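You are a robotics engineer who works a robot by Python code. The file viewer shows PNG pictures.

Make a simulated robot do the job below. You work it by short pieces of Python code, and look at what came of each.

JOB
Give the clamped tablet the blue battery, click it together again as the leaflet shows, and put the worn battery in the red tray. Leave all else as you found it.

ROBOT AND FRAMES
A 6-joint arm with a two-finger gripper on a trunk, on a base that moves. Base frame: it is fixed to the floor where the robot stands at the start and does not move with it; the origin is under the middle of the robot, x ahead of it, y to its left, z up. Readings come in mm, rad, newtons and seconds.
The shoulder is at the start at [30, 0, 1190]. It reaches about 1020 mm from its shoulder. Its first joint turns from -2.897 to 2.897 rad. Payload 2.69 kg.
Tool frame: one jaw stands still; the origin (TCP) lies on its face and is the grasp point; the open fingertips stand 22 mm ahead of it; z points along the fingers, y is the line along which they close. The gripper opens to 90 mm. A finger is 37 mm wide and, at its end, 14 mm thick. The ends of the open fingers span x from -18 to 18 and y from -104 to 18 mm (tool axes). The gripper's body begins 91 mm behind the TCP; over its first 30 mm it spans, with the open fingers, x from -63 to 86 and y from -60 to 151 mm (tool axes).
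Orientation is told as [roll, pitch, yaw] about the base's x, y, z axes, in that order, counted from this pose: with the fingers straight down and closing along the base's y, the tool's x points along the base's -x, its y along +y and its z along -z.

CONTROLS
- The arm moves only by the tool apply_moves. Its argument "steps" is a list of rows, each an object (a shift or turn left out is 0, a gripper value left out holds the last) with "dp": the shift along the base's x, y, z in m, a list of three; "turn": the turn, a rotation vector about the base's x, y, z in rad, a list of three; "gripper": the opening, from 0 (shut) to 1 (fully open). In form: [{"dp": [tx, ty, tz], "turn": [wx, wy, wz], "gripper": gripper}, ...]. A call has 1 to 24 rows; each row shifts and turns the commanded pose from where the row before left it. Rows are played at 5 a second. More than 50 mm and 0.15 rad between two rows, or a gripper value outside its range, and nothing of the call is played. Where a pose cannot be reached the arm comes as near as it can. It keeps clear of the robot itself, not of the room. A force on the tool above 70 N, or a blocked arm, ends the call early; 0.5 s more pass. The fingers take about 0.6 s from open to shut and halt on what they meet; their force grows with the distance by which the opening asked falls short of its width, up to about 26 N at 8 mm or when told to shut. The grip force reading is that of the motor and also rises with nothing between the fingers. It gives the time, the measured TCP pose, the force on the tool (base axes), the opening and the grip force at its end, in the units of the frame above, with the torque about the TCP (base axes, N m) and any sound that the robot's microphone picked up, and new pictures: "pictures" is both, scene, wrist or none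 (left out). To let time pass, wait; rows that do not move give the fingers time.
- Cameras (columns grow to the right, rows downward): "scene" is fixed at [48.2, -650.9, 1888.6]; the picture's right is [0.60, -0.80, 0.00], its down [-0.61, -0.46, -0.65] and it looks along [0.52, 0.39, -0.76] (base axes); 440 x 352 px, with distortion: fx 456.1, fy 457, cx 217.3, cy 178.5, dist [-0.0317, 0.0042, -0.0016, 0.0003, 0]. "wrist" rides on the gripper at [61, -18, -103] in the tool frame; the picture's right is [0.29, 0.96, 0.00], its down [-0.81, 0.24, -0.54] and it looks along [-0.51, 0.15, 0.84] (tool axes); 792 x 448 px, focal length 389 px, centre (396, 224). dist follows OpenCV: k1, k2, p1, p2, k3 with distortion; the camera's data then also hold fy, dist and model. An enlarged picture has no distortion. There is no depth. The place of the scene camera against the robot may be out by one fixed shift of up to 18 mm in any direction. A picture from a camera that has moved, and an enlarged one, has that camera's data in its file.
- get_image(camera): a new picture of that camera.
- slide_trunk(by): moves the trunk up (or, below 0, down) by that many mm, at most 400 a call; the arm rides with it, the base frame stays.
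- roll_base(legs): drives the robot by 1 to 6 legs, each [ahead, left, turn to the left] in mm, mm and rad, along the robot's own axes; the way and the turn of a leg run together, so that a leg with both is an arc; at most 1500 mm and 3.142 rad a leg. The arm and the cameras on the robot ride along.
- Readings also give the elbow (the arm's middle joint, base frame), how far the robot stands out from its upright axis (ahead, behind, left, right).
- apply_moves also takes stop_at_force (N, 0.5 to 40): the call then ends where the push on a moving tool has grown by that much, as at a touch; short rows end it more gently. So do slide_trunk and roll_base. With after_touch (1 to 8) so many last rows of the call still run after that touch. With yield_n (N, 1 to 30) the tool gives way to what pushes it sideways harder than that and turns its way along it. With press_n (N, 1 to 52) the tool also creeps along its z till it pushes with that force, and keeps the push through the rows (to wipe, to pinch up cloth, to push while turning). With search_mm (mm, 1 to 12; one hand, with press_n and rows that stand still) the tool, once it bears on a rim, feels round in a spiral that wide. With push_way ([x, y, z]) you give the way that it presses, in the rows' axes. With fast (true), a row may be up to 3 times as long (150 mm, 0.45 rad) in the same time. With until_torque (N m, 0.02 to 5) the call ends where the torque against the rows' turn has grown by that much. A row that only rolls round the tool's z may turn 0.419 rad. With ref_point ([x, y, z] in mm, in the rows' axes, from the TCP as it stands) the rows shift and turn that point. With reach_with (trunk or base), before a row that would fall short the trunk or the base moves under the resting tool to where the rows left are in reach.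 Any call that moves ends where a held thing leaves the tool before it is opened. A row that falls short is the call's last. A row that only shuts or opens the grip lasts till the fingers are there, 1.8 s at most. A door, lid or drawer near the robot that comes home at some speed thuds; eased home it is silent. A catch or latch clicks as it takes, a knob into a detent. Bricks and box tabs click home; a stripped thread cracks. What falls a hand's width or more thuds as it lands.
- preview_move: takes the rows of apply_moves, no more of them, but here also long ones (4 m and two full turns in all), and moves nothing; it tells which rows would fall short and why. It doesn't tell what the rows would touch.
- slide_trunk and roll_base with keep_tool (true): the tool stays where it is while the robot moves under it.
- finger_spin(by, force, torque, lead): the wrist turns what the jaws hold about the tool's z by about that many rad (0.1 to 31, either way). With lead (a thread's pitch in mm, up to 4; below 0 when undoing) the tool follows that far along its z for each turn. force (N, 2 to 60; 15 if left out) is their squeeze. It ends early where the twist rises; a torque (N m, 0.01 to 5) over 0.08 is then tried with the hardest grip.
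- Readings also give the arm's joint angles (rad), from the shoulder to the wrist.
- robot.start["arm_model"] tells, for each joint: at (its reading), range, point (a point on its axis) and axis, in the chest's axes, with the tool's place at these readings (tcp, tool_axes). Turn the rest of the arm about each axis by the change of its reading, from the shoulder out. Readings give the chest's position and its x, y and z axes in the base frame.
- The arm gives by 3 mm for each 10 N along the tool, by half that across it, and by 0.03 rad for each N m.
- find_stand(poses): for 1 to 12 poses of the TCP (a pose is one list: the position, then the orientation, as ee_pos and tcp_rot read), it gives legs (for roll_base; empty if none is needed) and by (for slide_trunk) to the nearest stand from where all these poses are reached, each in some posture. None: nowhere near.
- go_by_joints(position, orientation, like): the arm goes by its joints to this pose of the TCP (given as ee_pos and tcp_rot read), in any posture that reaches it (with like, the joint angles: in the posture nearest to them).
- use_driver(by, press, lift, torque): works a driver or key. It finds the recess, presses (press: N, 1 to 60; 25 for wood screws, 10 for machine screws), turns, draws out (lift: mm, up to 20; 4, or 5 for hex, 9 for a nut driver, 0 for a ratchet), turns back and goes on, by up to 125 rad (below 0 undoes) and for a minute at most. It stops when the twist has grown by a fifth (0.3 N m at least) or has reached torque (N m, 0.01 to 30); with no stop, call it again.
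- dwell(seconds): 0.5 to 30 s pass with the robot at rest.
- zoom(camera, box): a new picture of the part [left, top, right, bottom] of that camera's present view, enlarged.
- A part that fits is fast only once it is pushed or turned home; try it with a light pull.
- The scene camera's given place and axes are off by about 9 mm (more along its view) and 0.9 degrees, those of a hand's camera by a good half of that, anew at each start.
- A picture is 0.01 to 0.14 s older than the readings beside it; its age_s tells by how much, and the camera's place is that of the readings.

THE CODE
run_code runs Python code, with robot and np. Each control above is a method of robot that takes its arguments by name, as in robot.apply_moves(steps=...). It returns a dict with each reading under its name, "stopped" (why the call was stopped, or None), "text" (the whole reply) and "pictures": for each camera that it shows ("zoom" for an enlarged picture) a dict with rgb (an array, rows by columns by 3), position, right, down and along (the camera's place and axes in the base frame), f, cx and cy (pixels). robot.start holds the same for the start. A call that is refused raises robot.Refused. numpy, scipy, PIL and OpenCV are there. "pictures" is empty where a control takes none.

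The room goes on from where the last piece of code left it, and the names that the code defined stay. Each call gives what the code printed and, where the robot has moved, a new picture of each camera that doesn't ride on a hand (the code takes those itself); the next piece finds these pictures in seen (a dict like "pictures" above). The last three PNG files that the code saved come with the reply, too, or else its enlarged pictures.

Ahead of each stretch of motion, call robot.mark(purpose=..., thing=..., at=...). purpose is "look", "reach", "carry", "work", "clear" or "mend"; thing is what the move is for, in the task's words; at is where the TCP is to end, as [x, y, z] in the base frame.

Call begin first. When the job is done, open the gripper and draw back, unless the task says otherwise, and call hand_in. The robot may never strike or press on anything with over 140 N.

Request:
begin()

```text
The code runs in /workdir/runs/start0.
time_s: 0.0
ee_pos: [306.4, -343.4, 1040.7]
tcp_rot: [0.0, 0.0, -0.002]
wrist_force: [-0.5, 0.2, -0.6]
moment: [-0.01, 0.01, 0.02]
width: 89.9
grasp_force: 0.0
joint angles: [0.894, 0.361, 0.0, 2.135, 0.0, 0.646, -0.894]
elbow: [143.5, -141.7, 1558.4]
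trunk travel left (down, up): [-259.0, 281.0]
robot x, y, heading: [-1.2, 1.5, -0.0]
stands out: [384.0, 270.0, 270.0, 450.0]
chest position: [2.2, -2.0, 1190.8]
chest axes: [[1.0, 0.0, -0.0018], [0.0, 1.0, 0.0017], [0.0018, -0.0017, 1.0]]
at 0 s; pictures: scene
```

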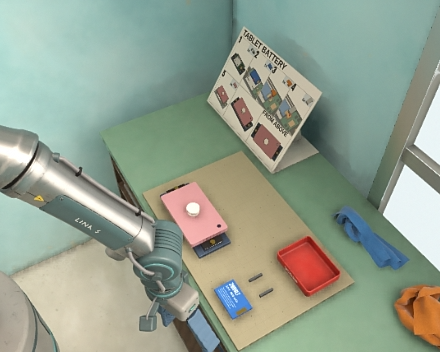

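```python
from PIL import Image
import json
print({k:v for k,v in robot.start.items() if k not in ('pictures','text')})
def save(p,name): Image.fromarray(p['rgb']).save(name)
z=robot.zoom(camera='scene',box=[200,20,330,180]); p=z['pictures']['zoom']; print(p['rgb'].shape, z['text']); save(p,'a.png')
z=robot.zoom(camera='scene',box=[150,170,250,265]); p=z['pictures']['zoom']; save(p,'b.png')
z=robot.zoom(camera='scene',box=[205,225,350,330]); p=z['pictures']['zoom']; save(p,'c.png')
```

```text
{'stopped': None, 'time_s': 0.0, 'ee_pos': [306.4, -343.4, 1040.7], 'tcp_rot': [0.0, 0.0, -0.002], 'wrist_force': [-0.5, 0.2, -0.6], 'moment': [-0.01, 0.01, 0.02], 'width': 89.9, 'grasp_force': 0.0, 'joint angles': [0.894, 0.361, 0.0, 2.135, 0.0, 0.646, -0.894], 'elbow': [143.5, -141.7, 1558.4], 'trunk travel left (down, up)': [-259.0, 281.0], 'robot x, y, heading': [-1.2, 1.5, -0.0], 'stands out': [384.0, 270.0, 270.0, 450.0], 'chest position': [2.2, -2.0, 1190.8], 'chest axes': [[1.0, 0.0, -0.0018], [0.0, 1.0, 0.0017], [0.0018, -0.0017, 1.0]], 'arm_model': {'at': [0.89378, 0.36111, 0.0, 2.13419, 0.00052, 0.64507, -0.89448], 'range': [[-2.86234, 2.86234], [-1.46608, 2.05949], [0.0, 0.0], [0.03491, 2.56563], [-2.86234, 2.86234], [-2.00713, 2.00713], [-3.00197, 3.00197]], 'point': [[28.2, 1.7, -172.4], [27.9, 2.0, 0.7], [54.6, -31.3, 114.7], [140.2, -137.9, 366.6], [205.3, -218.8, 295.0], [301.7, -338.7, 92.2], [301.9, -338.9, 22.2]], 'axis': [[0.0018, -0.0017, -1.0], [0.7795, 0.6264, 0.0003], [0.0, 0.0, 0.0], [0.7795, 0.6264, 0.0003], [0.3786, -0.4708, -0.7969], [0.7798, 0.6261, 0.0006], [0.0028, -0.0025, -1.0]], 'slides': [False, False, False, False, False, False, False], 'tcp': [302.3, -339.3, -145.8], 'tool_axes': [[-1.0, -0.0002, -0.0028], [-0.0002, 1.0, -0.0025], [0.0028, -0.0025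, -1.0]]}}
(351, 440, 3) 2.19 times; it has an f, cx and cy of its own
at 0 s; pictures: a.png, b.png, c.png
```

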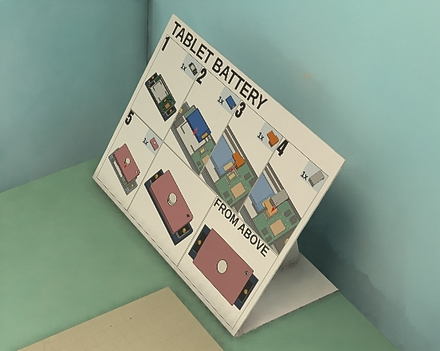

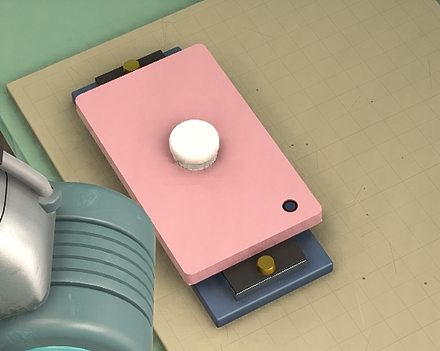

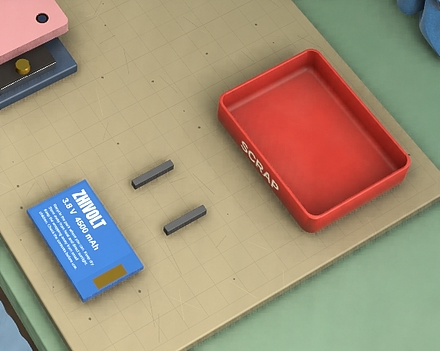

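```python
def zs(cam,box,name,scale=2):
    z=robot.zoom(camera=cam,box=box); p=z['pictures']['zoom']
    im=Image.fromarray(p['rgb']); im=im.resize((im.width*scale,im.height*scale),Image.LANCZOS); im.save(name); return p
p=zs('scene',[215,35,285,91],'a.png')
p=zs('scene',[243,65,313,121],'b.png')
w=robot.get_image(camera='wrist')['pictures']['wrist']; save(w,'c.png'); print({k:v for k,v in w.items() if k!='rgb'})
```

```text
{'position': array([ 244.3, -362.6, 1143.9]), 'right': array([-2.895e-01,  9.571e-01,  8.000e-04]), 'down': array([0.8081, 0.2439, 0.5361]), 'along': array([ 0.513 ,  0.1558, -0.8441]), 'f': 389.3, 'cx': 396.0, 'cy': 224.0, 'age_s': 0.099}
at 0 s; pictures: a.png, b.png, c.png
```

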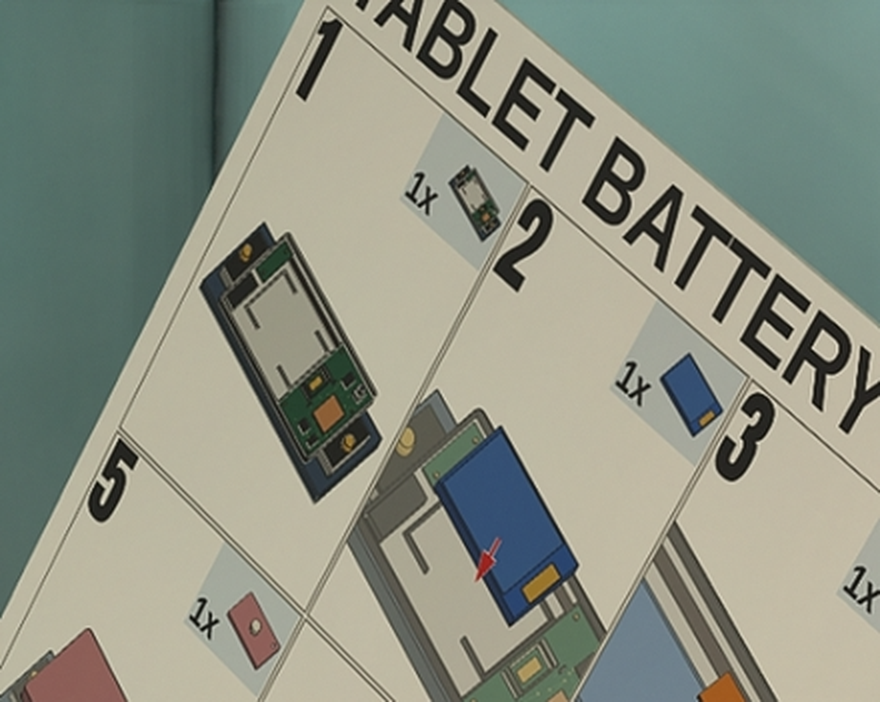

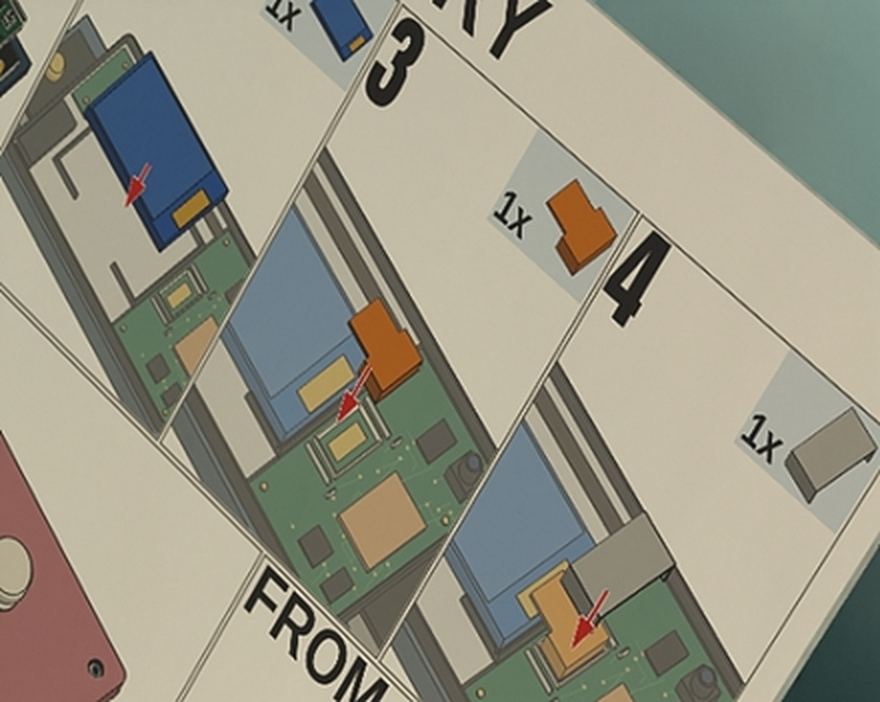

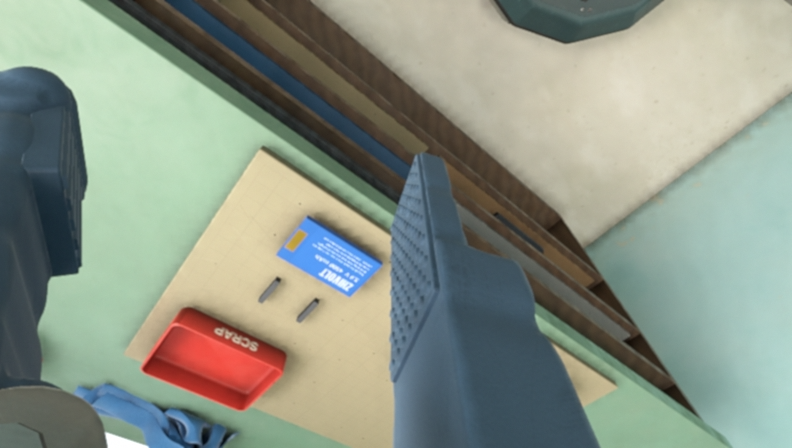

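```python
import cv2
S=robot.get_image(camera='scene')['pictures']['scene']; print({k:v for k,v in S.items() if k!='rgb'})
W0=w
p=zs('scene',[205,78,275,134],'a.png')
p=zs('scene',[232,110,302,176],'b.png')
p=zs('wrist',[230,190,410,340],'c.png',1); WZ0=p; print({k:v for k,v in p.items() if k!='rgb'}, p['rgb'].shape)
```

```text
{'position': array([  48.2, -650.9, 1888.6]), 'right': array([ 0.602 , -0.7985,  0.    ]), 'down': array([-0.6068, -0.4575, -0.6501]), 'along': array([ 0.5191,  0.3913, -0.7599]), 'f': 456.1, 'cx': 217.3, 'cy': 178.5, 'fy': 457.0, 'dist': array([-0.0317,  0.0042, -0.0016,  0.0003,  0.    ]), 'model': 'radial', 'age_s': 0.092}
{'position': array([ 244.3, -362.6, 1143.9]), 'right': array([-2.895e-01,  9.571e-01,  8.000e-04]), 'down': array([0.8081, 0.2439, 0.5361]), 'along': array([ 0.513 ,  0.1558, -0.8441]), 'f': 1162.8, 'cx': 623.0, 'cy': 101.5, 'age_s': 0.099} (448, 792, 3)
at 0 s; pictures: a.png, b.png, c.png
```

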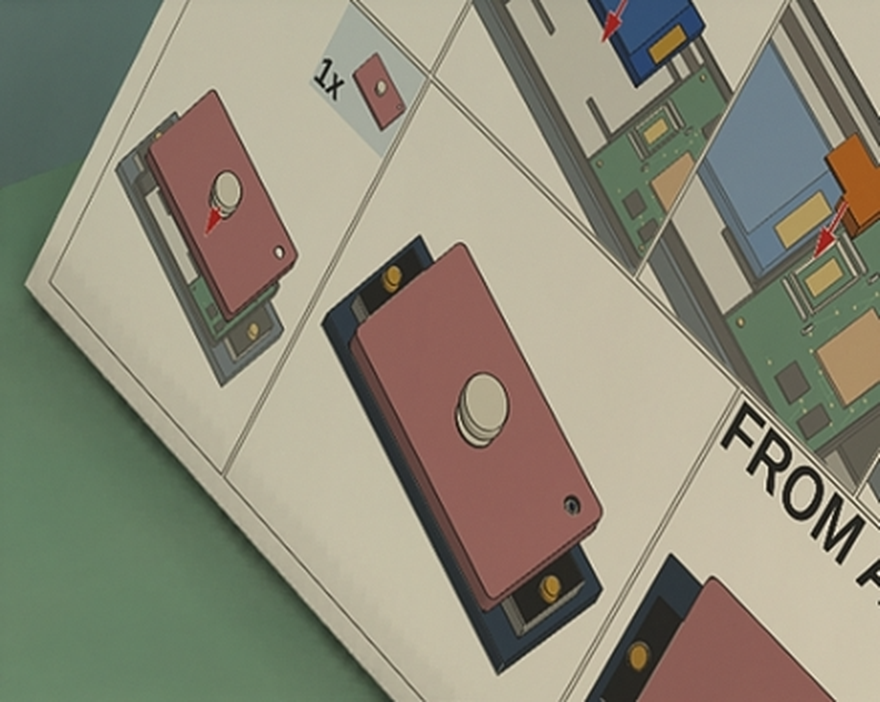

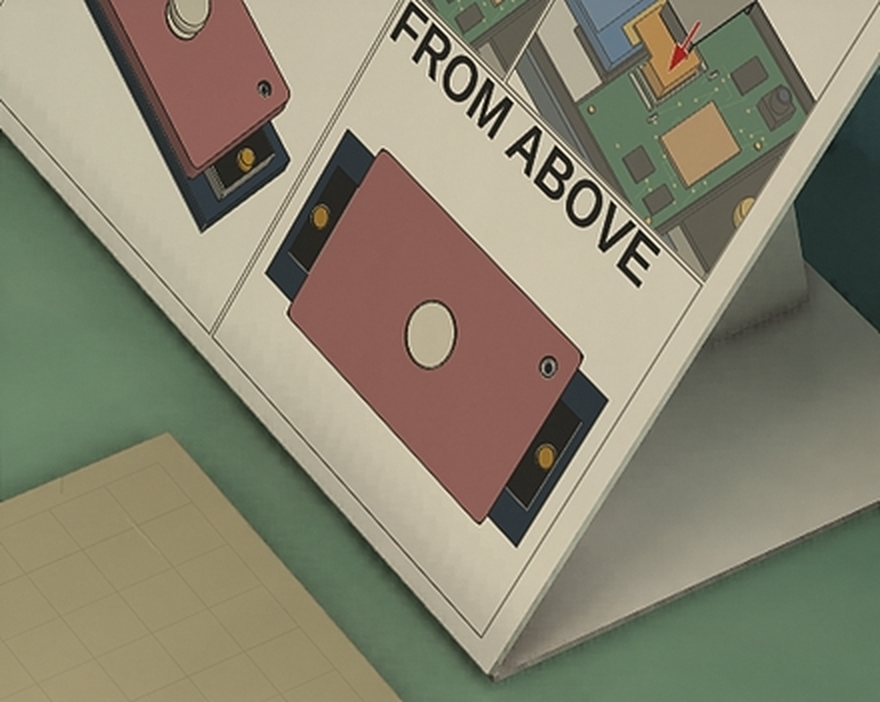

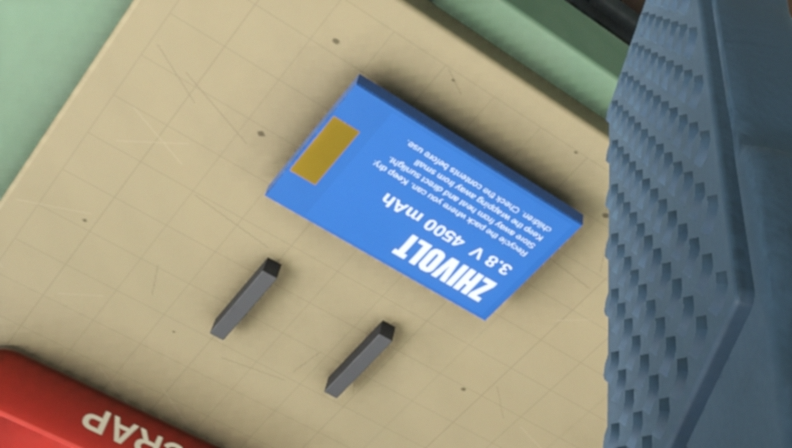

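```python
def ray(p,u,v):
    f=p['f']; fy=p.get('fy',f)
    if p.get('dist') is not None:
        K=np.array([[f,0,p['cx']],[0,fy,p['cy']],[0,0,1.]])
        x,y=cv2.undistortPoints(np.array([[[u,v]]],float),K,np.array(p['dist'],float))[0,0]
    else:
        x=(u-p['cx'])/f; y=(v-p['cy'])/fy
    d=np.array(p['along'])+x*np.array(p['right'])+y*np.array(p['down'])
    return np.array(p['position'],float), d/np.linalg.norm(d)
def onz(p,u,v,z):
    o,d=ray(p,u,v); return o+d*(z-o[2])/d[2]
def tri(obs):
    A=np.zeros((3,3)); b=np.zeros(3); R=[]
    for p,u,v in obs:
        o,d=ray(p,u,v); M=np.eye(3)-np.outer(d,d); A+=M; b+=M@o; R.append((o,M))
    X=np.linalg.solve(A,b)
    return X.round(1),[round(float(np.linalg.norm(M@(X-o))),1) for o,M in R]
def proj(p,X):
    d=np.array(X,float)-np.array(p['position']); z=d@np.array(p['along'])
    return np.stack([p['cx']+p['f']*(d@np.array(p['right']))/z, p['cy']+p.get('fy',p['f'])*(d@np.array(p['down']))/z],-1)
SB=zs('scene',[208,268,281,326],'a.png',2)
ST=zs('scene',[150,178,250,262],'b.png',2)
SK=zs('scene',[158,180,231,238],'c.png',2)
for q in (SB,ST,SK): print({k:v for k,v in q.items() if k in('f','fy','cx','cy')},q['rgb'].shape)
```

```text
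{'f': 2731.6, 'cx': 56.3, 'cy': -536.1} (351, 440, 3)
{'f': 1903.0, 'cx': 292.3, 'cy': 2.0} (351, 440, 3)
{'f': 2744.6, 'cx': 357.2, 'cy': -8.2} (351, 440, 3)
at 0 s; pictures: a.png, b.png, c.png
```

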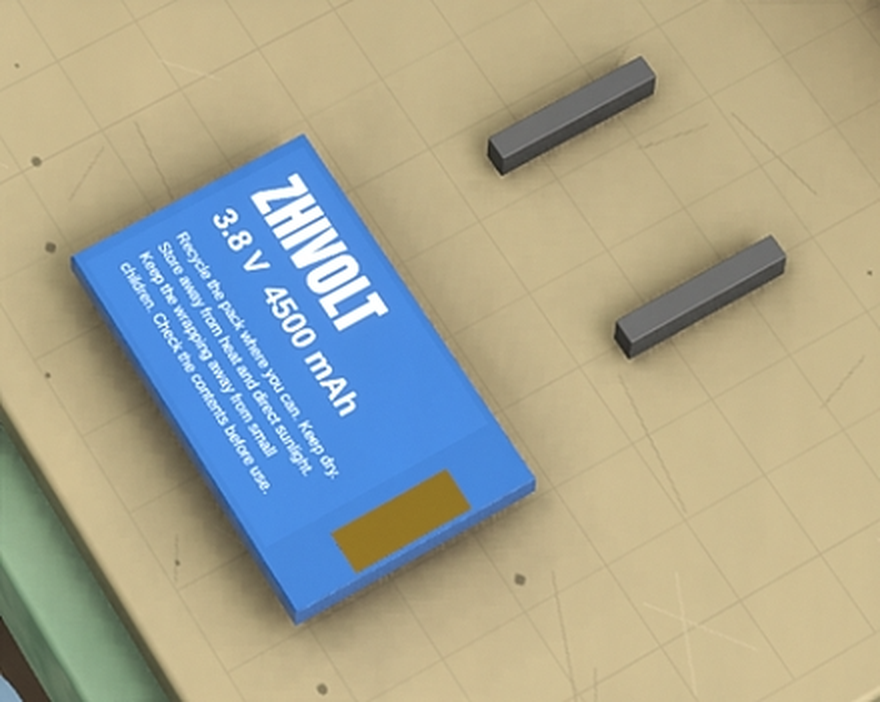

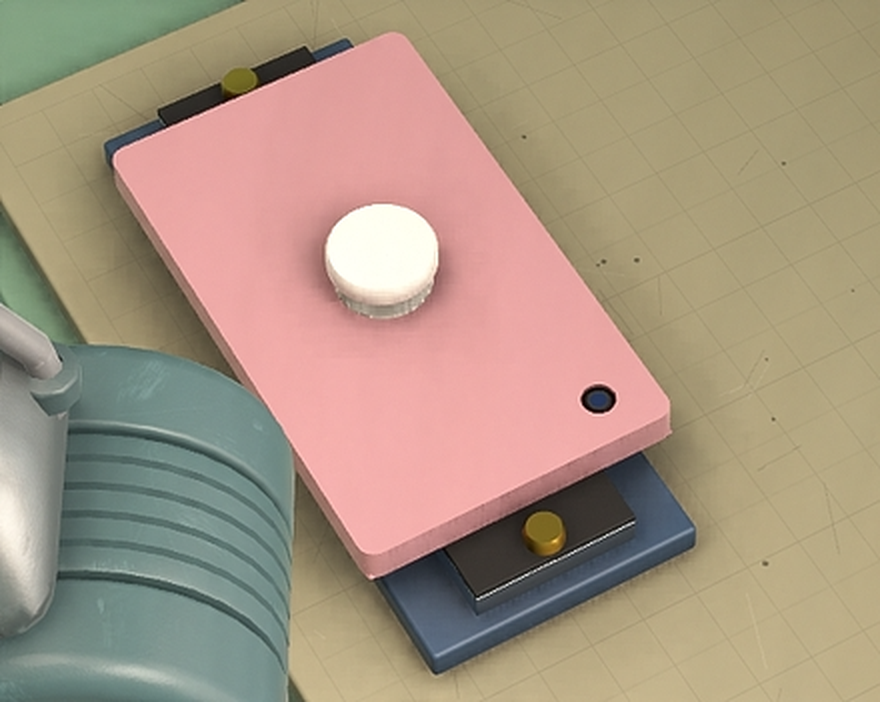

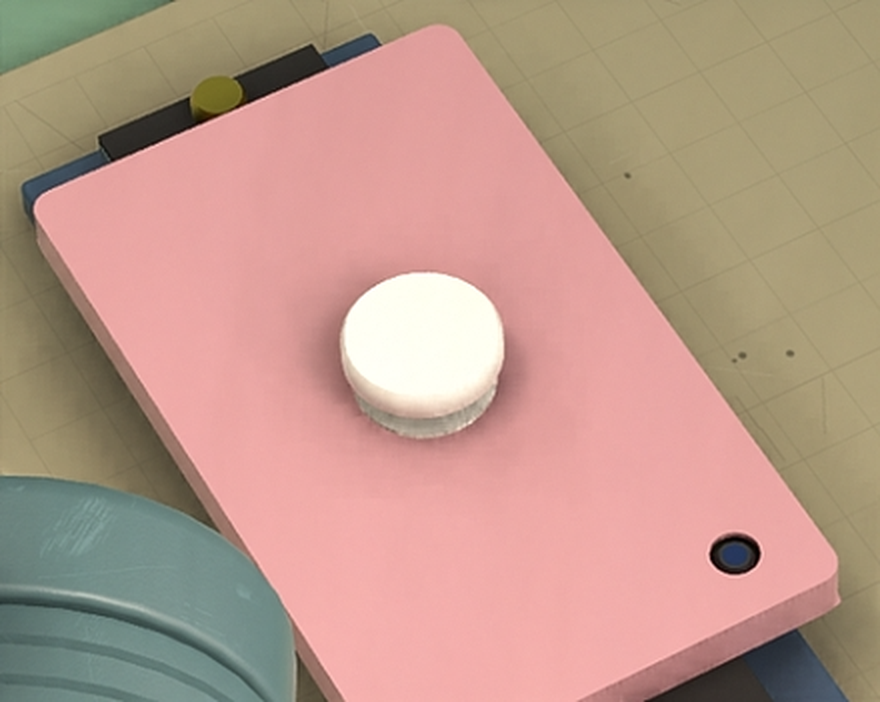

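```python
def h(p,u,v,s=2): return (p,(u+.5)/s-.5,(v+.5)/s-.5)
pairs={'bat far/-y':((536,481),(267,192)),'bat far/+y':((304,135),(486,319)),'bat near/+y':((71,258),(582,224)),'bat near/-y':((297,613),(357,83)),
'dot1':((519,579),(261,133)),'dot2':((322,689),(336,41)),'dot3':((50,247),(605,215)),'dot4':((177,563),(453,80)),'dot5':((48,375),(576,152)),'dot6':((870,272),(174,332)),
'bar1 a':((488,140),(396,330)),'bar2':((615,322),(281,265))}
for k,(a,b) in pairs.items():
    print(k,tri([h(SB,*a),(WZ0,*b)]))
print('mat corner',tri([(S,238.5,350),(W0,262,148)]), tri([(S,355,281),(W0,125,353)]), tri([(S,142,193),(W0,617,386)]))
```

```text
bat far/-y (array([ 500.8, -417.1,  821.7]), [11.0, 11.0])
bat far/+y (array([ 526. , -335.3,  836.4]), [10.2, 10.2])
bat near/+y (array([ 469.6, -315.8,  844.6]), [9.8, 9.8])
bat near/-y (array([ 448.7, -394.6,  820.9]), [11.0, 11.0])
dot1 (array([ 487.4, -423.9,  807.2]), [11.0, 11.0])
dot2 (array([ 445.5, -404.8,  803.6]), [11.0, 11.0])
dot3 (array([ 473.6, -307. ,  832.3]), [9.6, 9.6])
dot4 (array([ 445.4, -365.7,  811.1]), [10.9, 10.9])
dot5 (array([ 454.2, -322.3,  826.2]), [10.3, 10.3])
dot6 (array([ 587.5, -444.6,  811. ]), [11.3, 11.3])
bar1 a (array([ 558.1, -363.4,  817.8]), [9.8, 9.8])
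bar2 (array([ 543.2, -408.8,  811.6]), [9.6, 9.6])
mat corner (array([ 406. , -448.4,  786.3]), [9.3, 9.3]) (array([ 734.3, -587.8,  802.2]), [11.2, 11.2]) (array([589. ,  38.4, 832.4]), [1.3, 1.3])
at 0 s; pictures: none, as the robot has not moved
```

```python
F1=zs('wrist',[330,130,630,400],'a.png',1)
F2=zs('wrist',[0,50,300,300],'b.png',1)
G=zs('scene',[130,255,251,352],'c.png',2)
for z in (820,850): print(z, onz(*h(SK,422,335),z), [onz(*h(ST,*c),z).round(0) for c in [(108,152),(400,27),(675,410),(368,560)]])
```

```text
820 [ 645.77761655 -111.35671988  820.        ] [array([620.,  -6., 820.]), array([729., -53., 820.]), array([ 652., -234.,  820.]), array([ 544., -188.,  820.])]
850 [ 629.00115343 -126.50392033  850.        ] [array([604., -24., 850.]), array([709., -70., 850.]), array([ 635., -245.,  850.]), array([ 530., -201.,  850.])]
at 0 s; pictures: a.png, b.png, c.png
```

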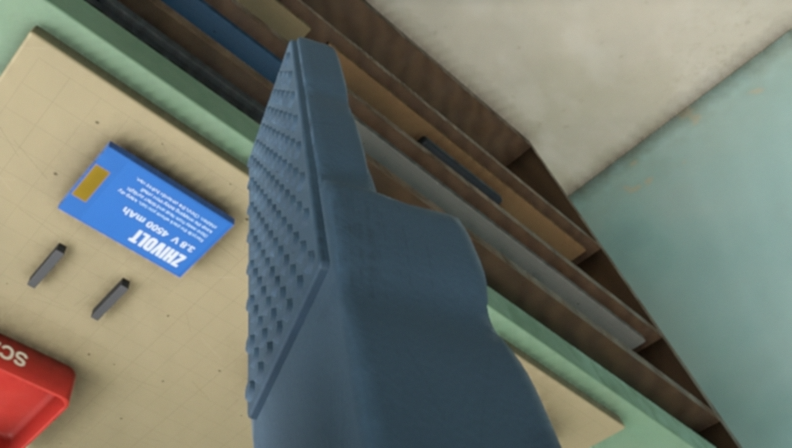

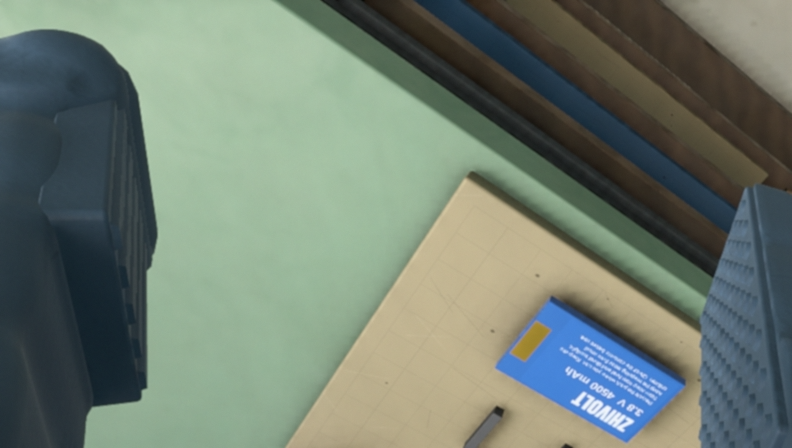

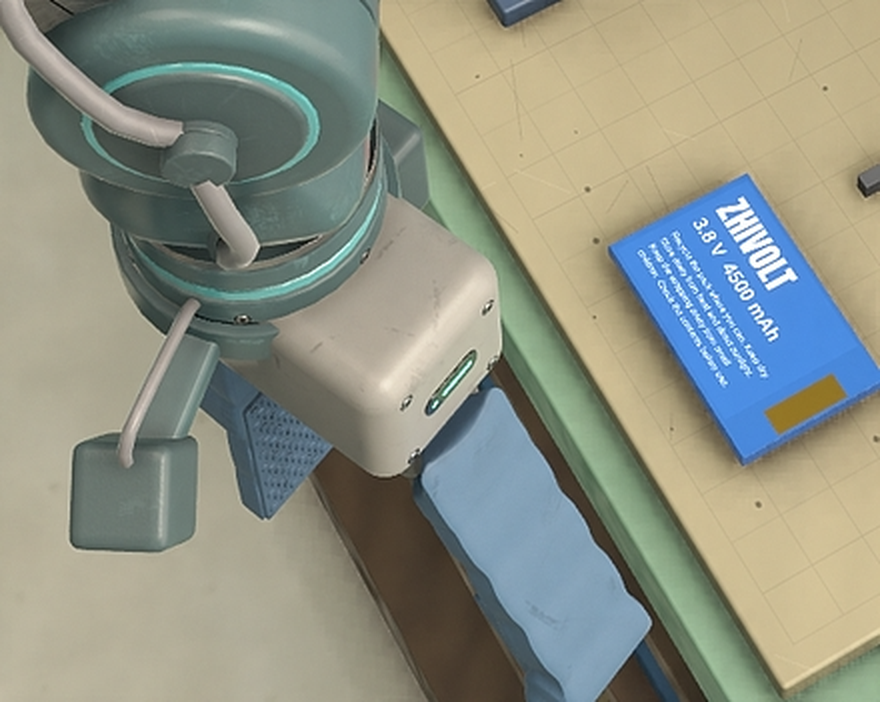

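```python
from scipy.spatial.transform import Rotation as Ro
from scipy.optimize import least_squares
np.set_printoptions(suppress=True,precision=3,linewidth=160)
R0=np.diag([-1.,1,-1])
def Rm(rpy): return Ro.from_euler('xyz',rpy).as_matrix()@R0
def rpy(R): return Ro.from_matrix(R@R0).as_euler('xyz')
last=dict(robot.start)
def mosaic(cam='wrist',n=3,box=None):
    base=robot.get_image(camera=cam)['pictures'][cam]
    H,Wd=base['rgb'].shape[:2]
    if box is None: box=[0,0,Wd,H]
    f=base['f']*n; cx=(base['cx']-box[0])*n; cy=(base['cy']-box[1])*n
    ow,oh=int((box[2]-box[0])*n),int((box[3]-box[1])*n)
    acc=np.zeros((oh,ow,3),np.float32); wt=np.zeros((oh,ow),np.float32)
    tw,th=Wd/n,H/n
    nx=max(1,int(np.ceil((box[2]-box[0]-tw)/(tw*.9)))+1); ny=max(1,int(np.ceil((box[3]-box[1]-th)/(th*.9)))+1)
    for x in np.linspace(box[0],max(box[0],box[2]-tw),nx):
        for y in np.linspace(box[1],max(box[1],box[3]-th),ny):
            b=[int(round(x)),int(round(y)),min(Wd,int(round(x+tw))),min(H,int(round(y+th)))]
            p=robot.zoom(camera=cam,box=b)['pictures']['zoom']
            s=f/p['f']; M=np.array([[s,0,cx-s*p['cx']+0.5*(s-1)],[0,s,cy-s*p['cy']+0.5*(s-1)]])
            hh,ww=p['rgb'].shape[:2]
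            m=np.minimum(np.minimum(np.arange(ww)+1,ww-np.arange(ww))[None,:],60)*np.minimum(np.minimum(np.arange(hh)+1,hh-np.arange(hh))[:,None],60)
            m=m.astype(np.float32)
            acc+=cv2.warpAffine(p['rgb'].astype(np.float32)*m[...,None],M,(ow,oh)); wt+=cv2.warpAffine(m,M,(ow,oh))
    out={k:np.array(base[k]) for k in('position','right','down','along')}
    out.update(rgb=np.clip(acc/np.maximum(wt,1e-6)[...,None],0,255).astype(np.uint8),f=f,cx=cx-0.5,cy=cy-0.5,cam=cam,
               tcp=np.array(last['ee_pos']),rot=np.array(last['tcp_rot']),width=last['width'])
    return out
V={}
V['w0']=mosaic(); V['s0']=mosaic('scene',5,[130,20,380,352])
print(V['w0']['rgb'].shape,V['s0']['rgb'].shape)
save(V['w0'],'a.png'); save(V['s0'],'b.png')
print(robot.preview_move(steps=[{'dp':[0.30,0.22,-0.07],'turn':[0,0,1.17]},{'dp':[0,0,-0.12]}])['text'])
```

```text
(1344, 2376, 3) (1660, 1250, 3)
every row is in reach
at 0 s; pictures: scene, b.png
```

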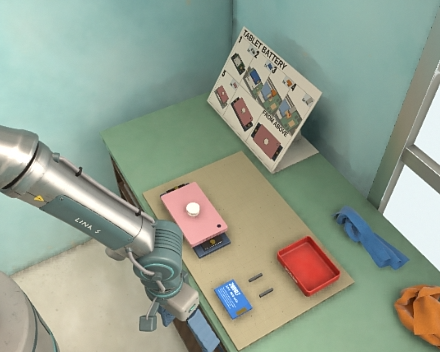

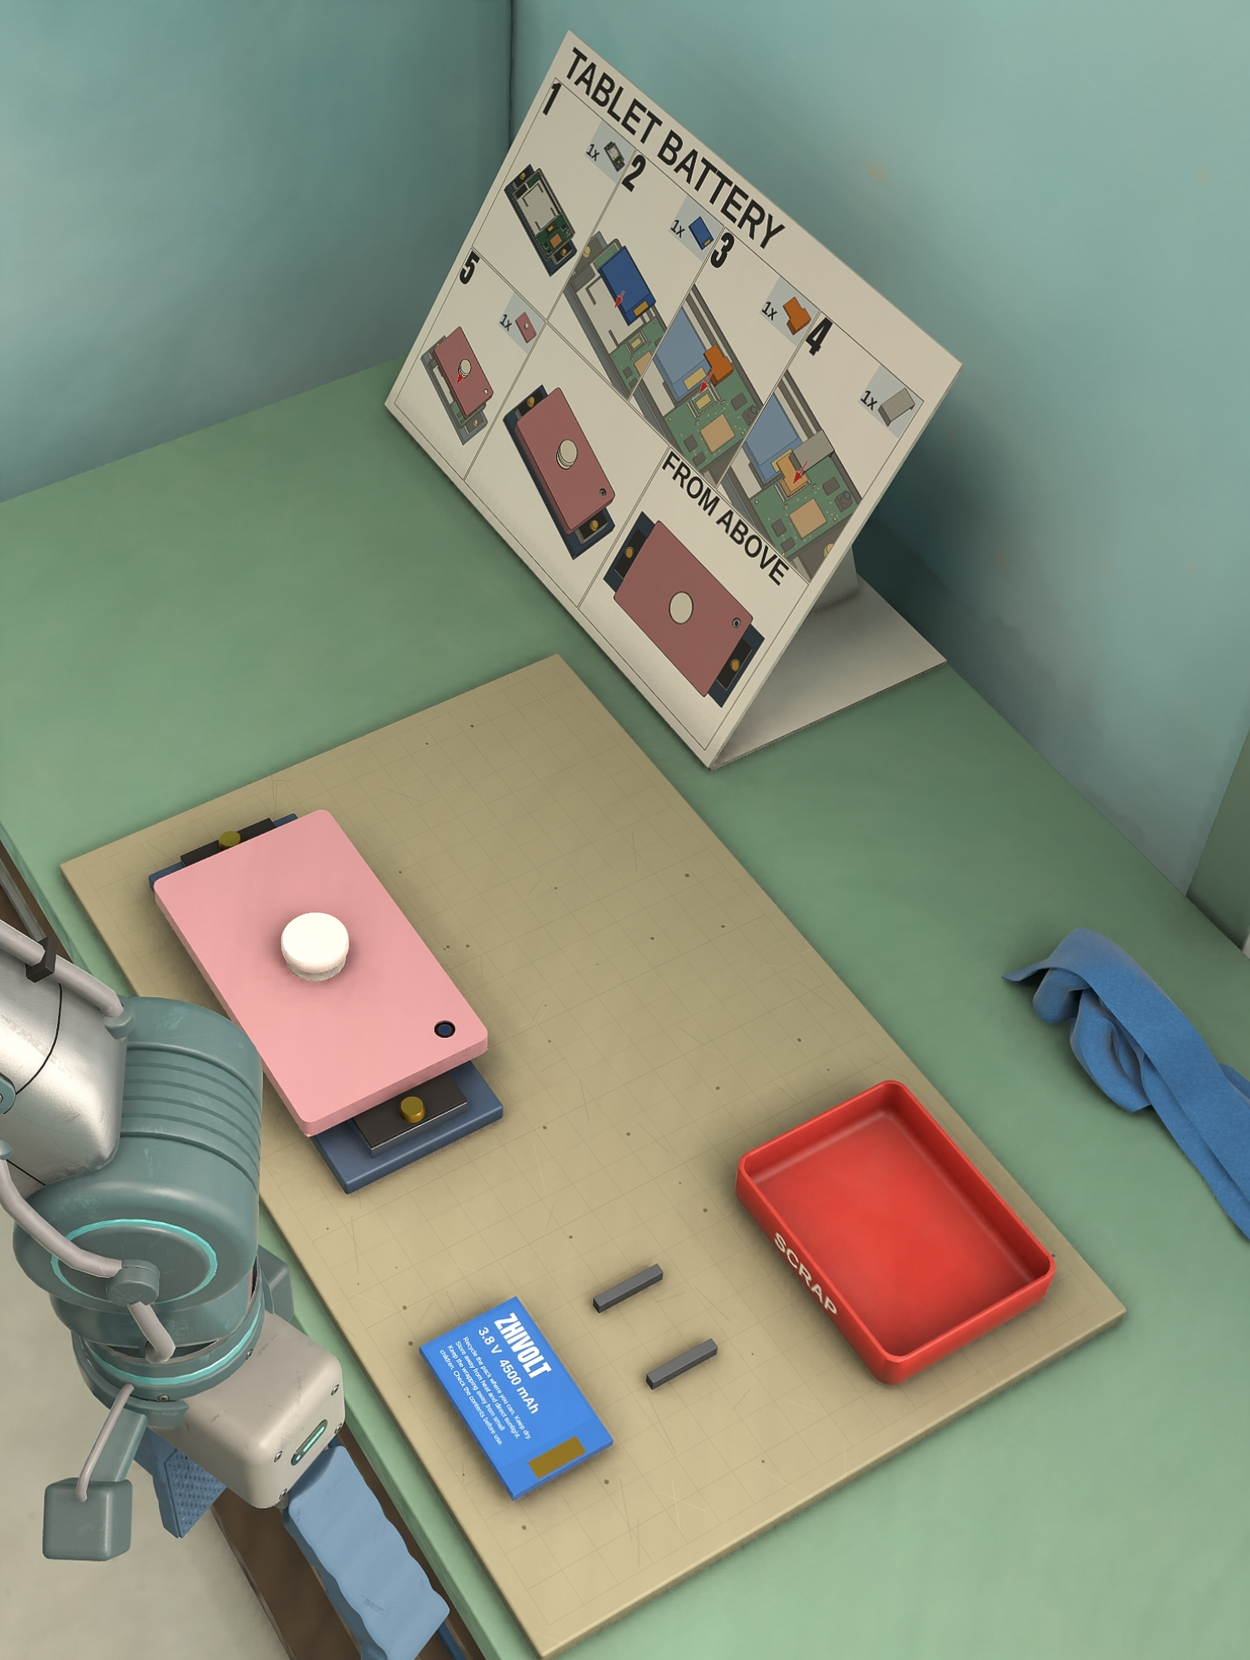

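```python
def brief(r):
    global last
    last=r
    print({k:r.get(k) for k in('time_s','ee_pos','tcp_rot','wrist_force','moment','width','grasp_force','stopped')})
    skip=('time_s','ee_pos','tcp_rot','wrist_force','moment','width','grasp_force','joint angles','elbow','trunk travel','robot x','stands out','chest')
    ex=[l for l in r['text'].split('\n') if not l.startswith(skip)]
    if ex: print('   ',ex)
    return r
def plan(way,R=None,g=None,step=40,rstep=0.13,p0=None,Ra=None,nmin=1):
    p0=np.array(last['ee_pos'],float) if p0 is None else np.array(p0,float)
    Ra=Rm(last['tcp_rot']) if Ra is None else Ra
    P=np.array([p0]+[np.array(x,float) for x in way]); L=np.r_[0,np.cumsum(np.linalg.norm(np.diff(P,axis=0),axis=1))]
    rv=np.zeros(3) if R is None else Ro.from_matrix(R@Ra.T).as_rotvec()
    n=int(max(nmin,np.ceil(L[-1]/step),np.ceil(np.linalg.norm(rv)/rstep)))
    s=np.linspace(0,1,n+1); Q=np.stack([np.interp(s*L[-1],L,P[:,i]) for i in range(3)],1)
    rows=[{'dp':((Q[i+1]-Q[i])/1000).tolist(),'turn':(rv/n).tolist()} for i in range(n)]
    if g is not None: rows[0]['gripper']=float(g)
    return rows
def go(way,R=None,g=None,step=40,nmin=1,**kw):
    return brief(robot.apply_moves(steps=plan(way,R,g,step,nmin=nmin),**kw))
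robot.mark(purpose='reach',thing="knob of the tablet's back cover",at=[600,-120,875])
r=go([[470,-245,1000]],Rm([0,0,0.62]),g=0.8); print(r['text'])
V['w1']=mosaic(); V['s1']=mosaic('scene',5,[130,130,330,352])
save(V['w1'],'a.png'); save(V['s1'],'b.png')
```

```text
{'time_s': 2.2, 'ee_pos': [471.1, -243.4, 1001.9], 'tcp_rot': [0.004, 0.0, 0.621], 'wrist_force': [-0.6, 0.5, 0.9], 'moment': [-0.02, -0.01, -0.01], 'width': 71.9, 'grasp_force': 0.0, 'stopped': None}
    ["joints allow a turn about the tool's z of: [4.014, -1.745]"]
time_s: 2.2
ee_pos: [471.1, -243.4, 1001.9]
tcp_rot: [0.004, 0.0, 0.621]
wrist_force: [-0.6, 0.5, 0.9]
moment: [-0.02, -0.01, -0.01]
width: 71.9
grasp_force: 0.0
joint angles: [0.508, 0.543, 0.0, 1.955, 0.003, 0.646, -1.129]
elbow: [243.4, -117.4, 1518.3]
joints allow a turn about the tool's z of: [4.014, -1.745]
trunk travel left (down, up): [-259.0, 281.0]
robot x, y, heading: [-1.2, 1.5, -0.0]
stands out: [536.0, 270.0, 270.0, 326.0]
chest position: [3.0, -1.4, 1188.9]
chest axes: [[1.0, 0.0001, -0.0027], [-0.0001, 1.0, 0.0013], [0.0027, -0.0013, 1.0]]
at 2 s; pictures: scene, b.png
```

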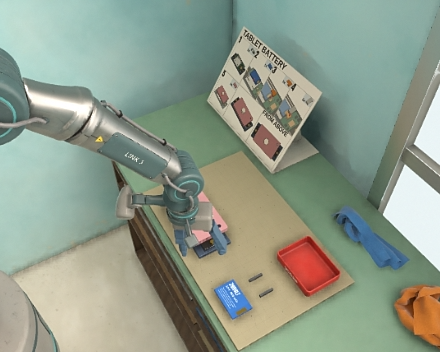

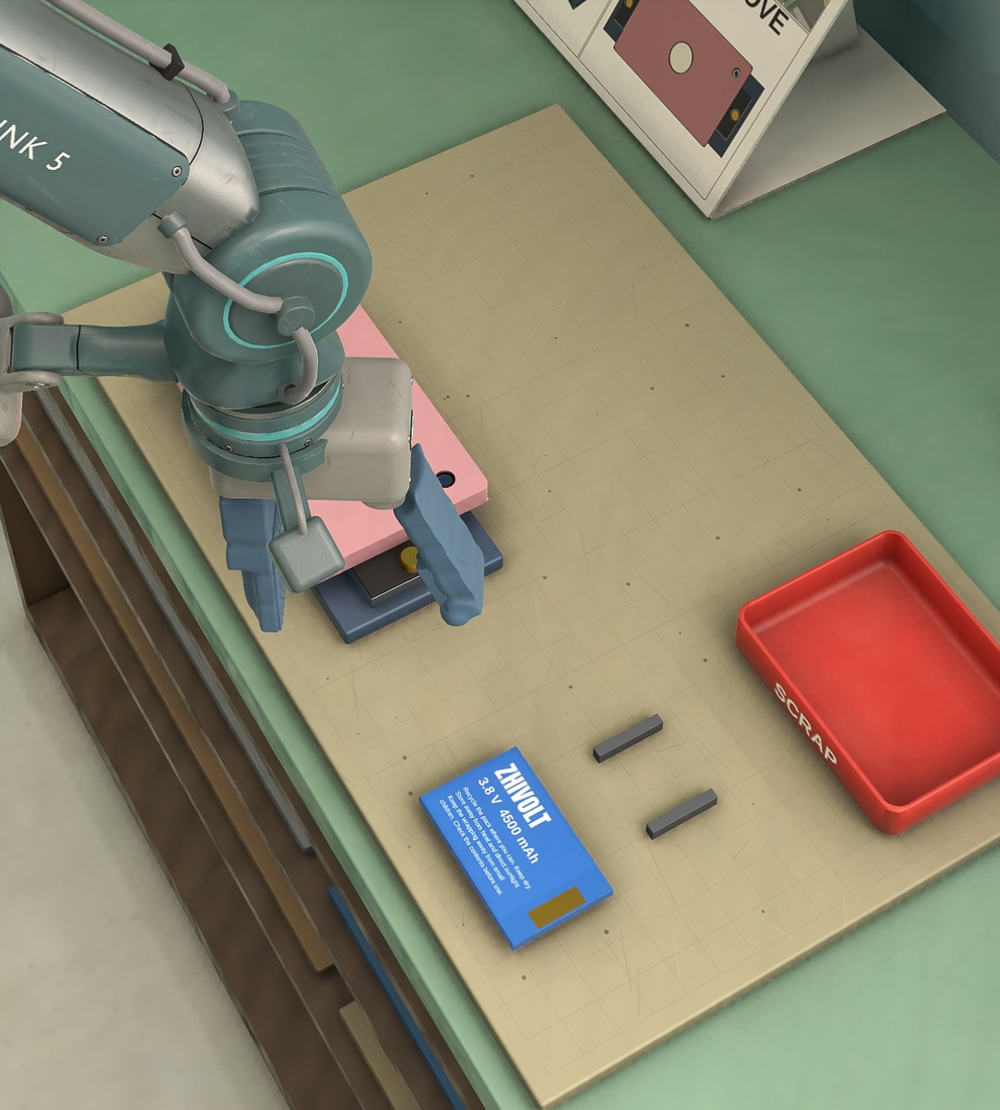

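View /workdir/runs/start0/a.png

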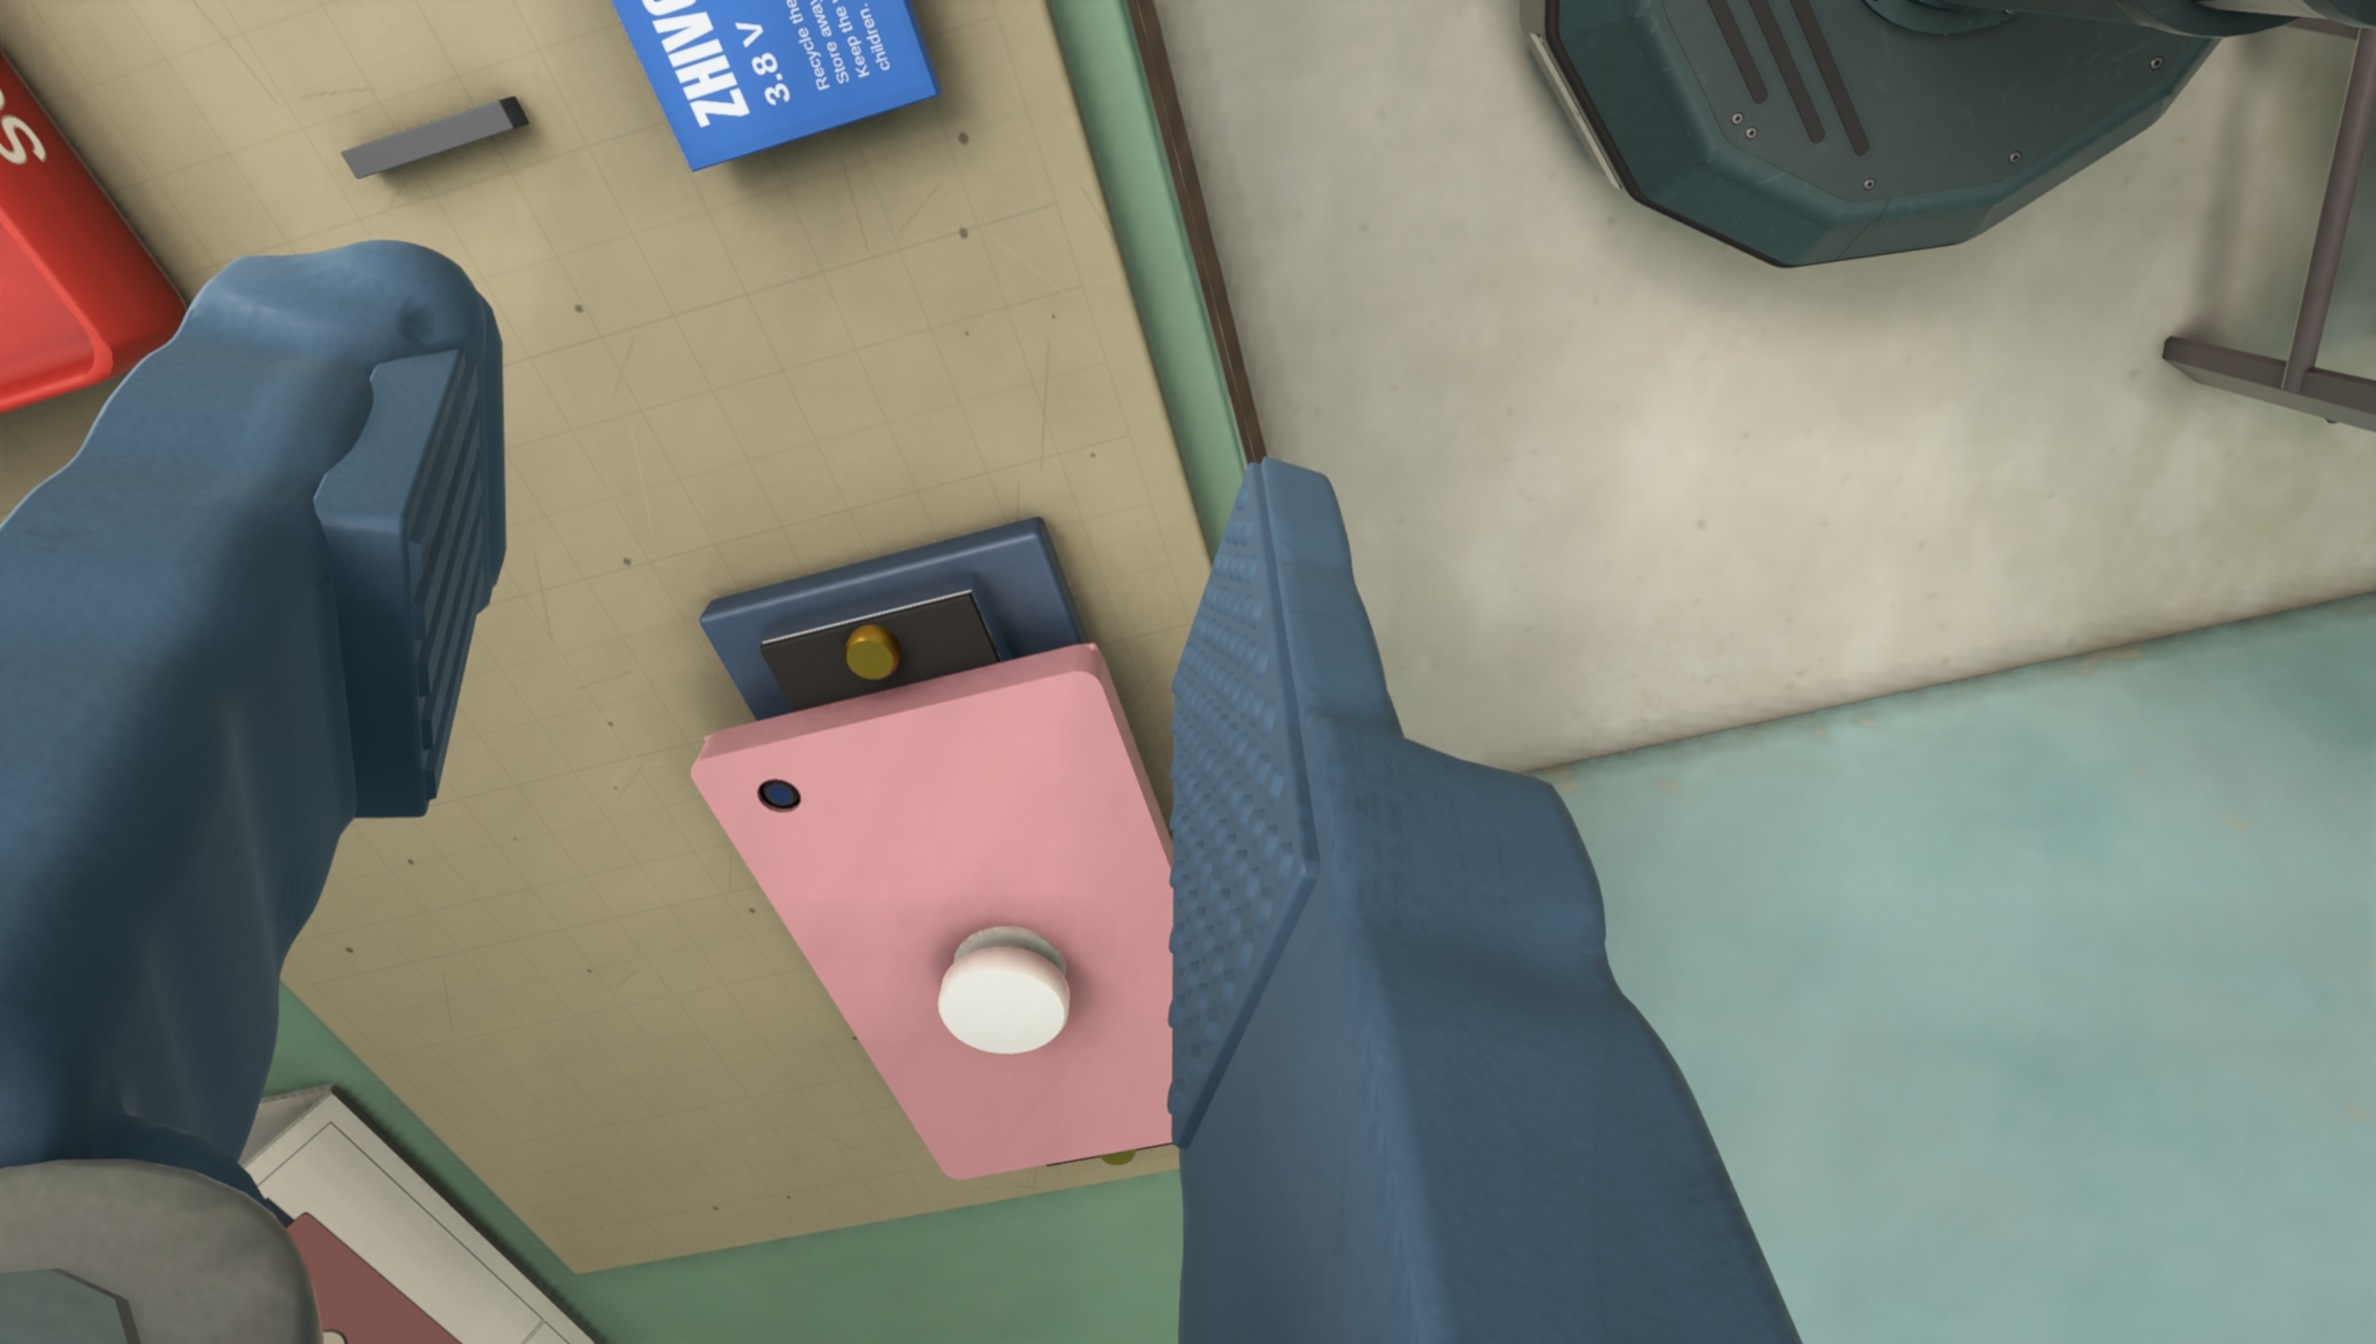

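```python
from scipy import ndimage as ndi
def blobs(p,smax=21):
    g=cv2.GaussianBlur(p['rgb'].astype(np.float32).mean(2),(0,0),1.0)
    med=cv2.medianBlur(p['rgb'],2*smax+1).astype(np.float32); bg=med.mean(2)
    r,gg,b=med[...,0],med[...,1],med[...,2]
    mat=(r/(gg+1)>1.0)&(r/(gg+1)<1.16)&(b/(gg+1)>0.66)&(b/(gg+1)<0.86)&(bg>70)
    d=(bg-g)/(bg+1); lab,n=ndi.label((d>0.11)&mat); out=[]
    inner=ndi.binary_erosion(mat,iterations=5)
    for i,sl in enumerate(ndi.find_objects(lab)):
        m=lab[sl]==i+1; hh,ww=m.shape
        if m.sum()<4 or max(hh,ww)>smax*1.5 or max(hh,ww)>2.4*min(hh,ww) or m.mean()<0.5: continue
        wgt=(d[sl]-0.09)*m; cy,cx=ndi.center_of_mass(wgt); x,y=cx+sl[1].start,cy+sl[0].start
        if inner[int(y),int(x)]: out.append((x,y))
    return np.array(out)
B={k:blobs(V[k]) for k in('s0','w0','w1')}; print({k:len(v) for k,v in B.items()})
m1=np.array([[410,1343,963,138],[404,1307,963,233],[570,1237,579,308],[545,1127,627,561],[549,1041,610,723],[467,946,752,910],[687,875,349,950],[652,938,411,861],[472,726,715,1208],[328,1228,1093,455]],float)
def conv(p,q,u,v): o,d=ray(p,u,v); return proj(q,o+d*500)
m0=np.array([np.r_[conv(SB,V['s0'],*h(SB,*a)[1:]),conv(WZ0,V['w0'],*b)] for k,(a,b) in pairs.items() if k.startswith('dot')])
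OBS={}  # point name -> {view:(u,v)}
for k,m in(('w0',m0),('w1',m1)):
    Hm,_=cv2.findHomography(m[:,2:],m[:,:2])
    for it in range(2):
        q=cv2.perspectiveTransform(B[k][None],Hm)[0]; D=np.linalg.norm(q[:,None]-B['s0'][None],axis=2); j=D.argmin(1); ok=D.min(1)<(5 if it==0 else 2)
        Hm,_=cv2.findHomography(B[k][ok],B['s0'][j[ok]])
    print(k,ok.sum(),D.min(1)[ok].round(1))
    for i in np.where(ok)[0]:
        OBS.setdefault('m%d'%j[i],{'s0':B['s0'][j[i]]})[k]=B[k][i]
for n,o in OBS.items():
    if 'w0' in o and 'w1' in o: print(n,tri([(V[k],*o[k]) for k in('w0','w1')]))
```

```text
{'s0': 20, 'w0': 16, 'w1': 14}
w0 12 [0.  0.1 0.  0.  0.  0.  0.  0.1 0.  0.2 0.1 0. ]
w1 10 [0.1 0.  0.1 0.1 0.1 0.1 0.  0.1 0.1 0.1]
m15 (array([ 598.4, -323. ,  809.3]), [0.4, 0.4])
m12 (array([ 647.9, -270.9,  807.5]), [0.3, 0.3])
m6 (array([ 801.6, -243.1,  803.1]), [0.6, 0.6])
m3 (array([ 859. , -232.2,  801. ]), [0.8, 0.8])
at 2 s; pictures: none, as the robot has not moved
```

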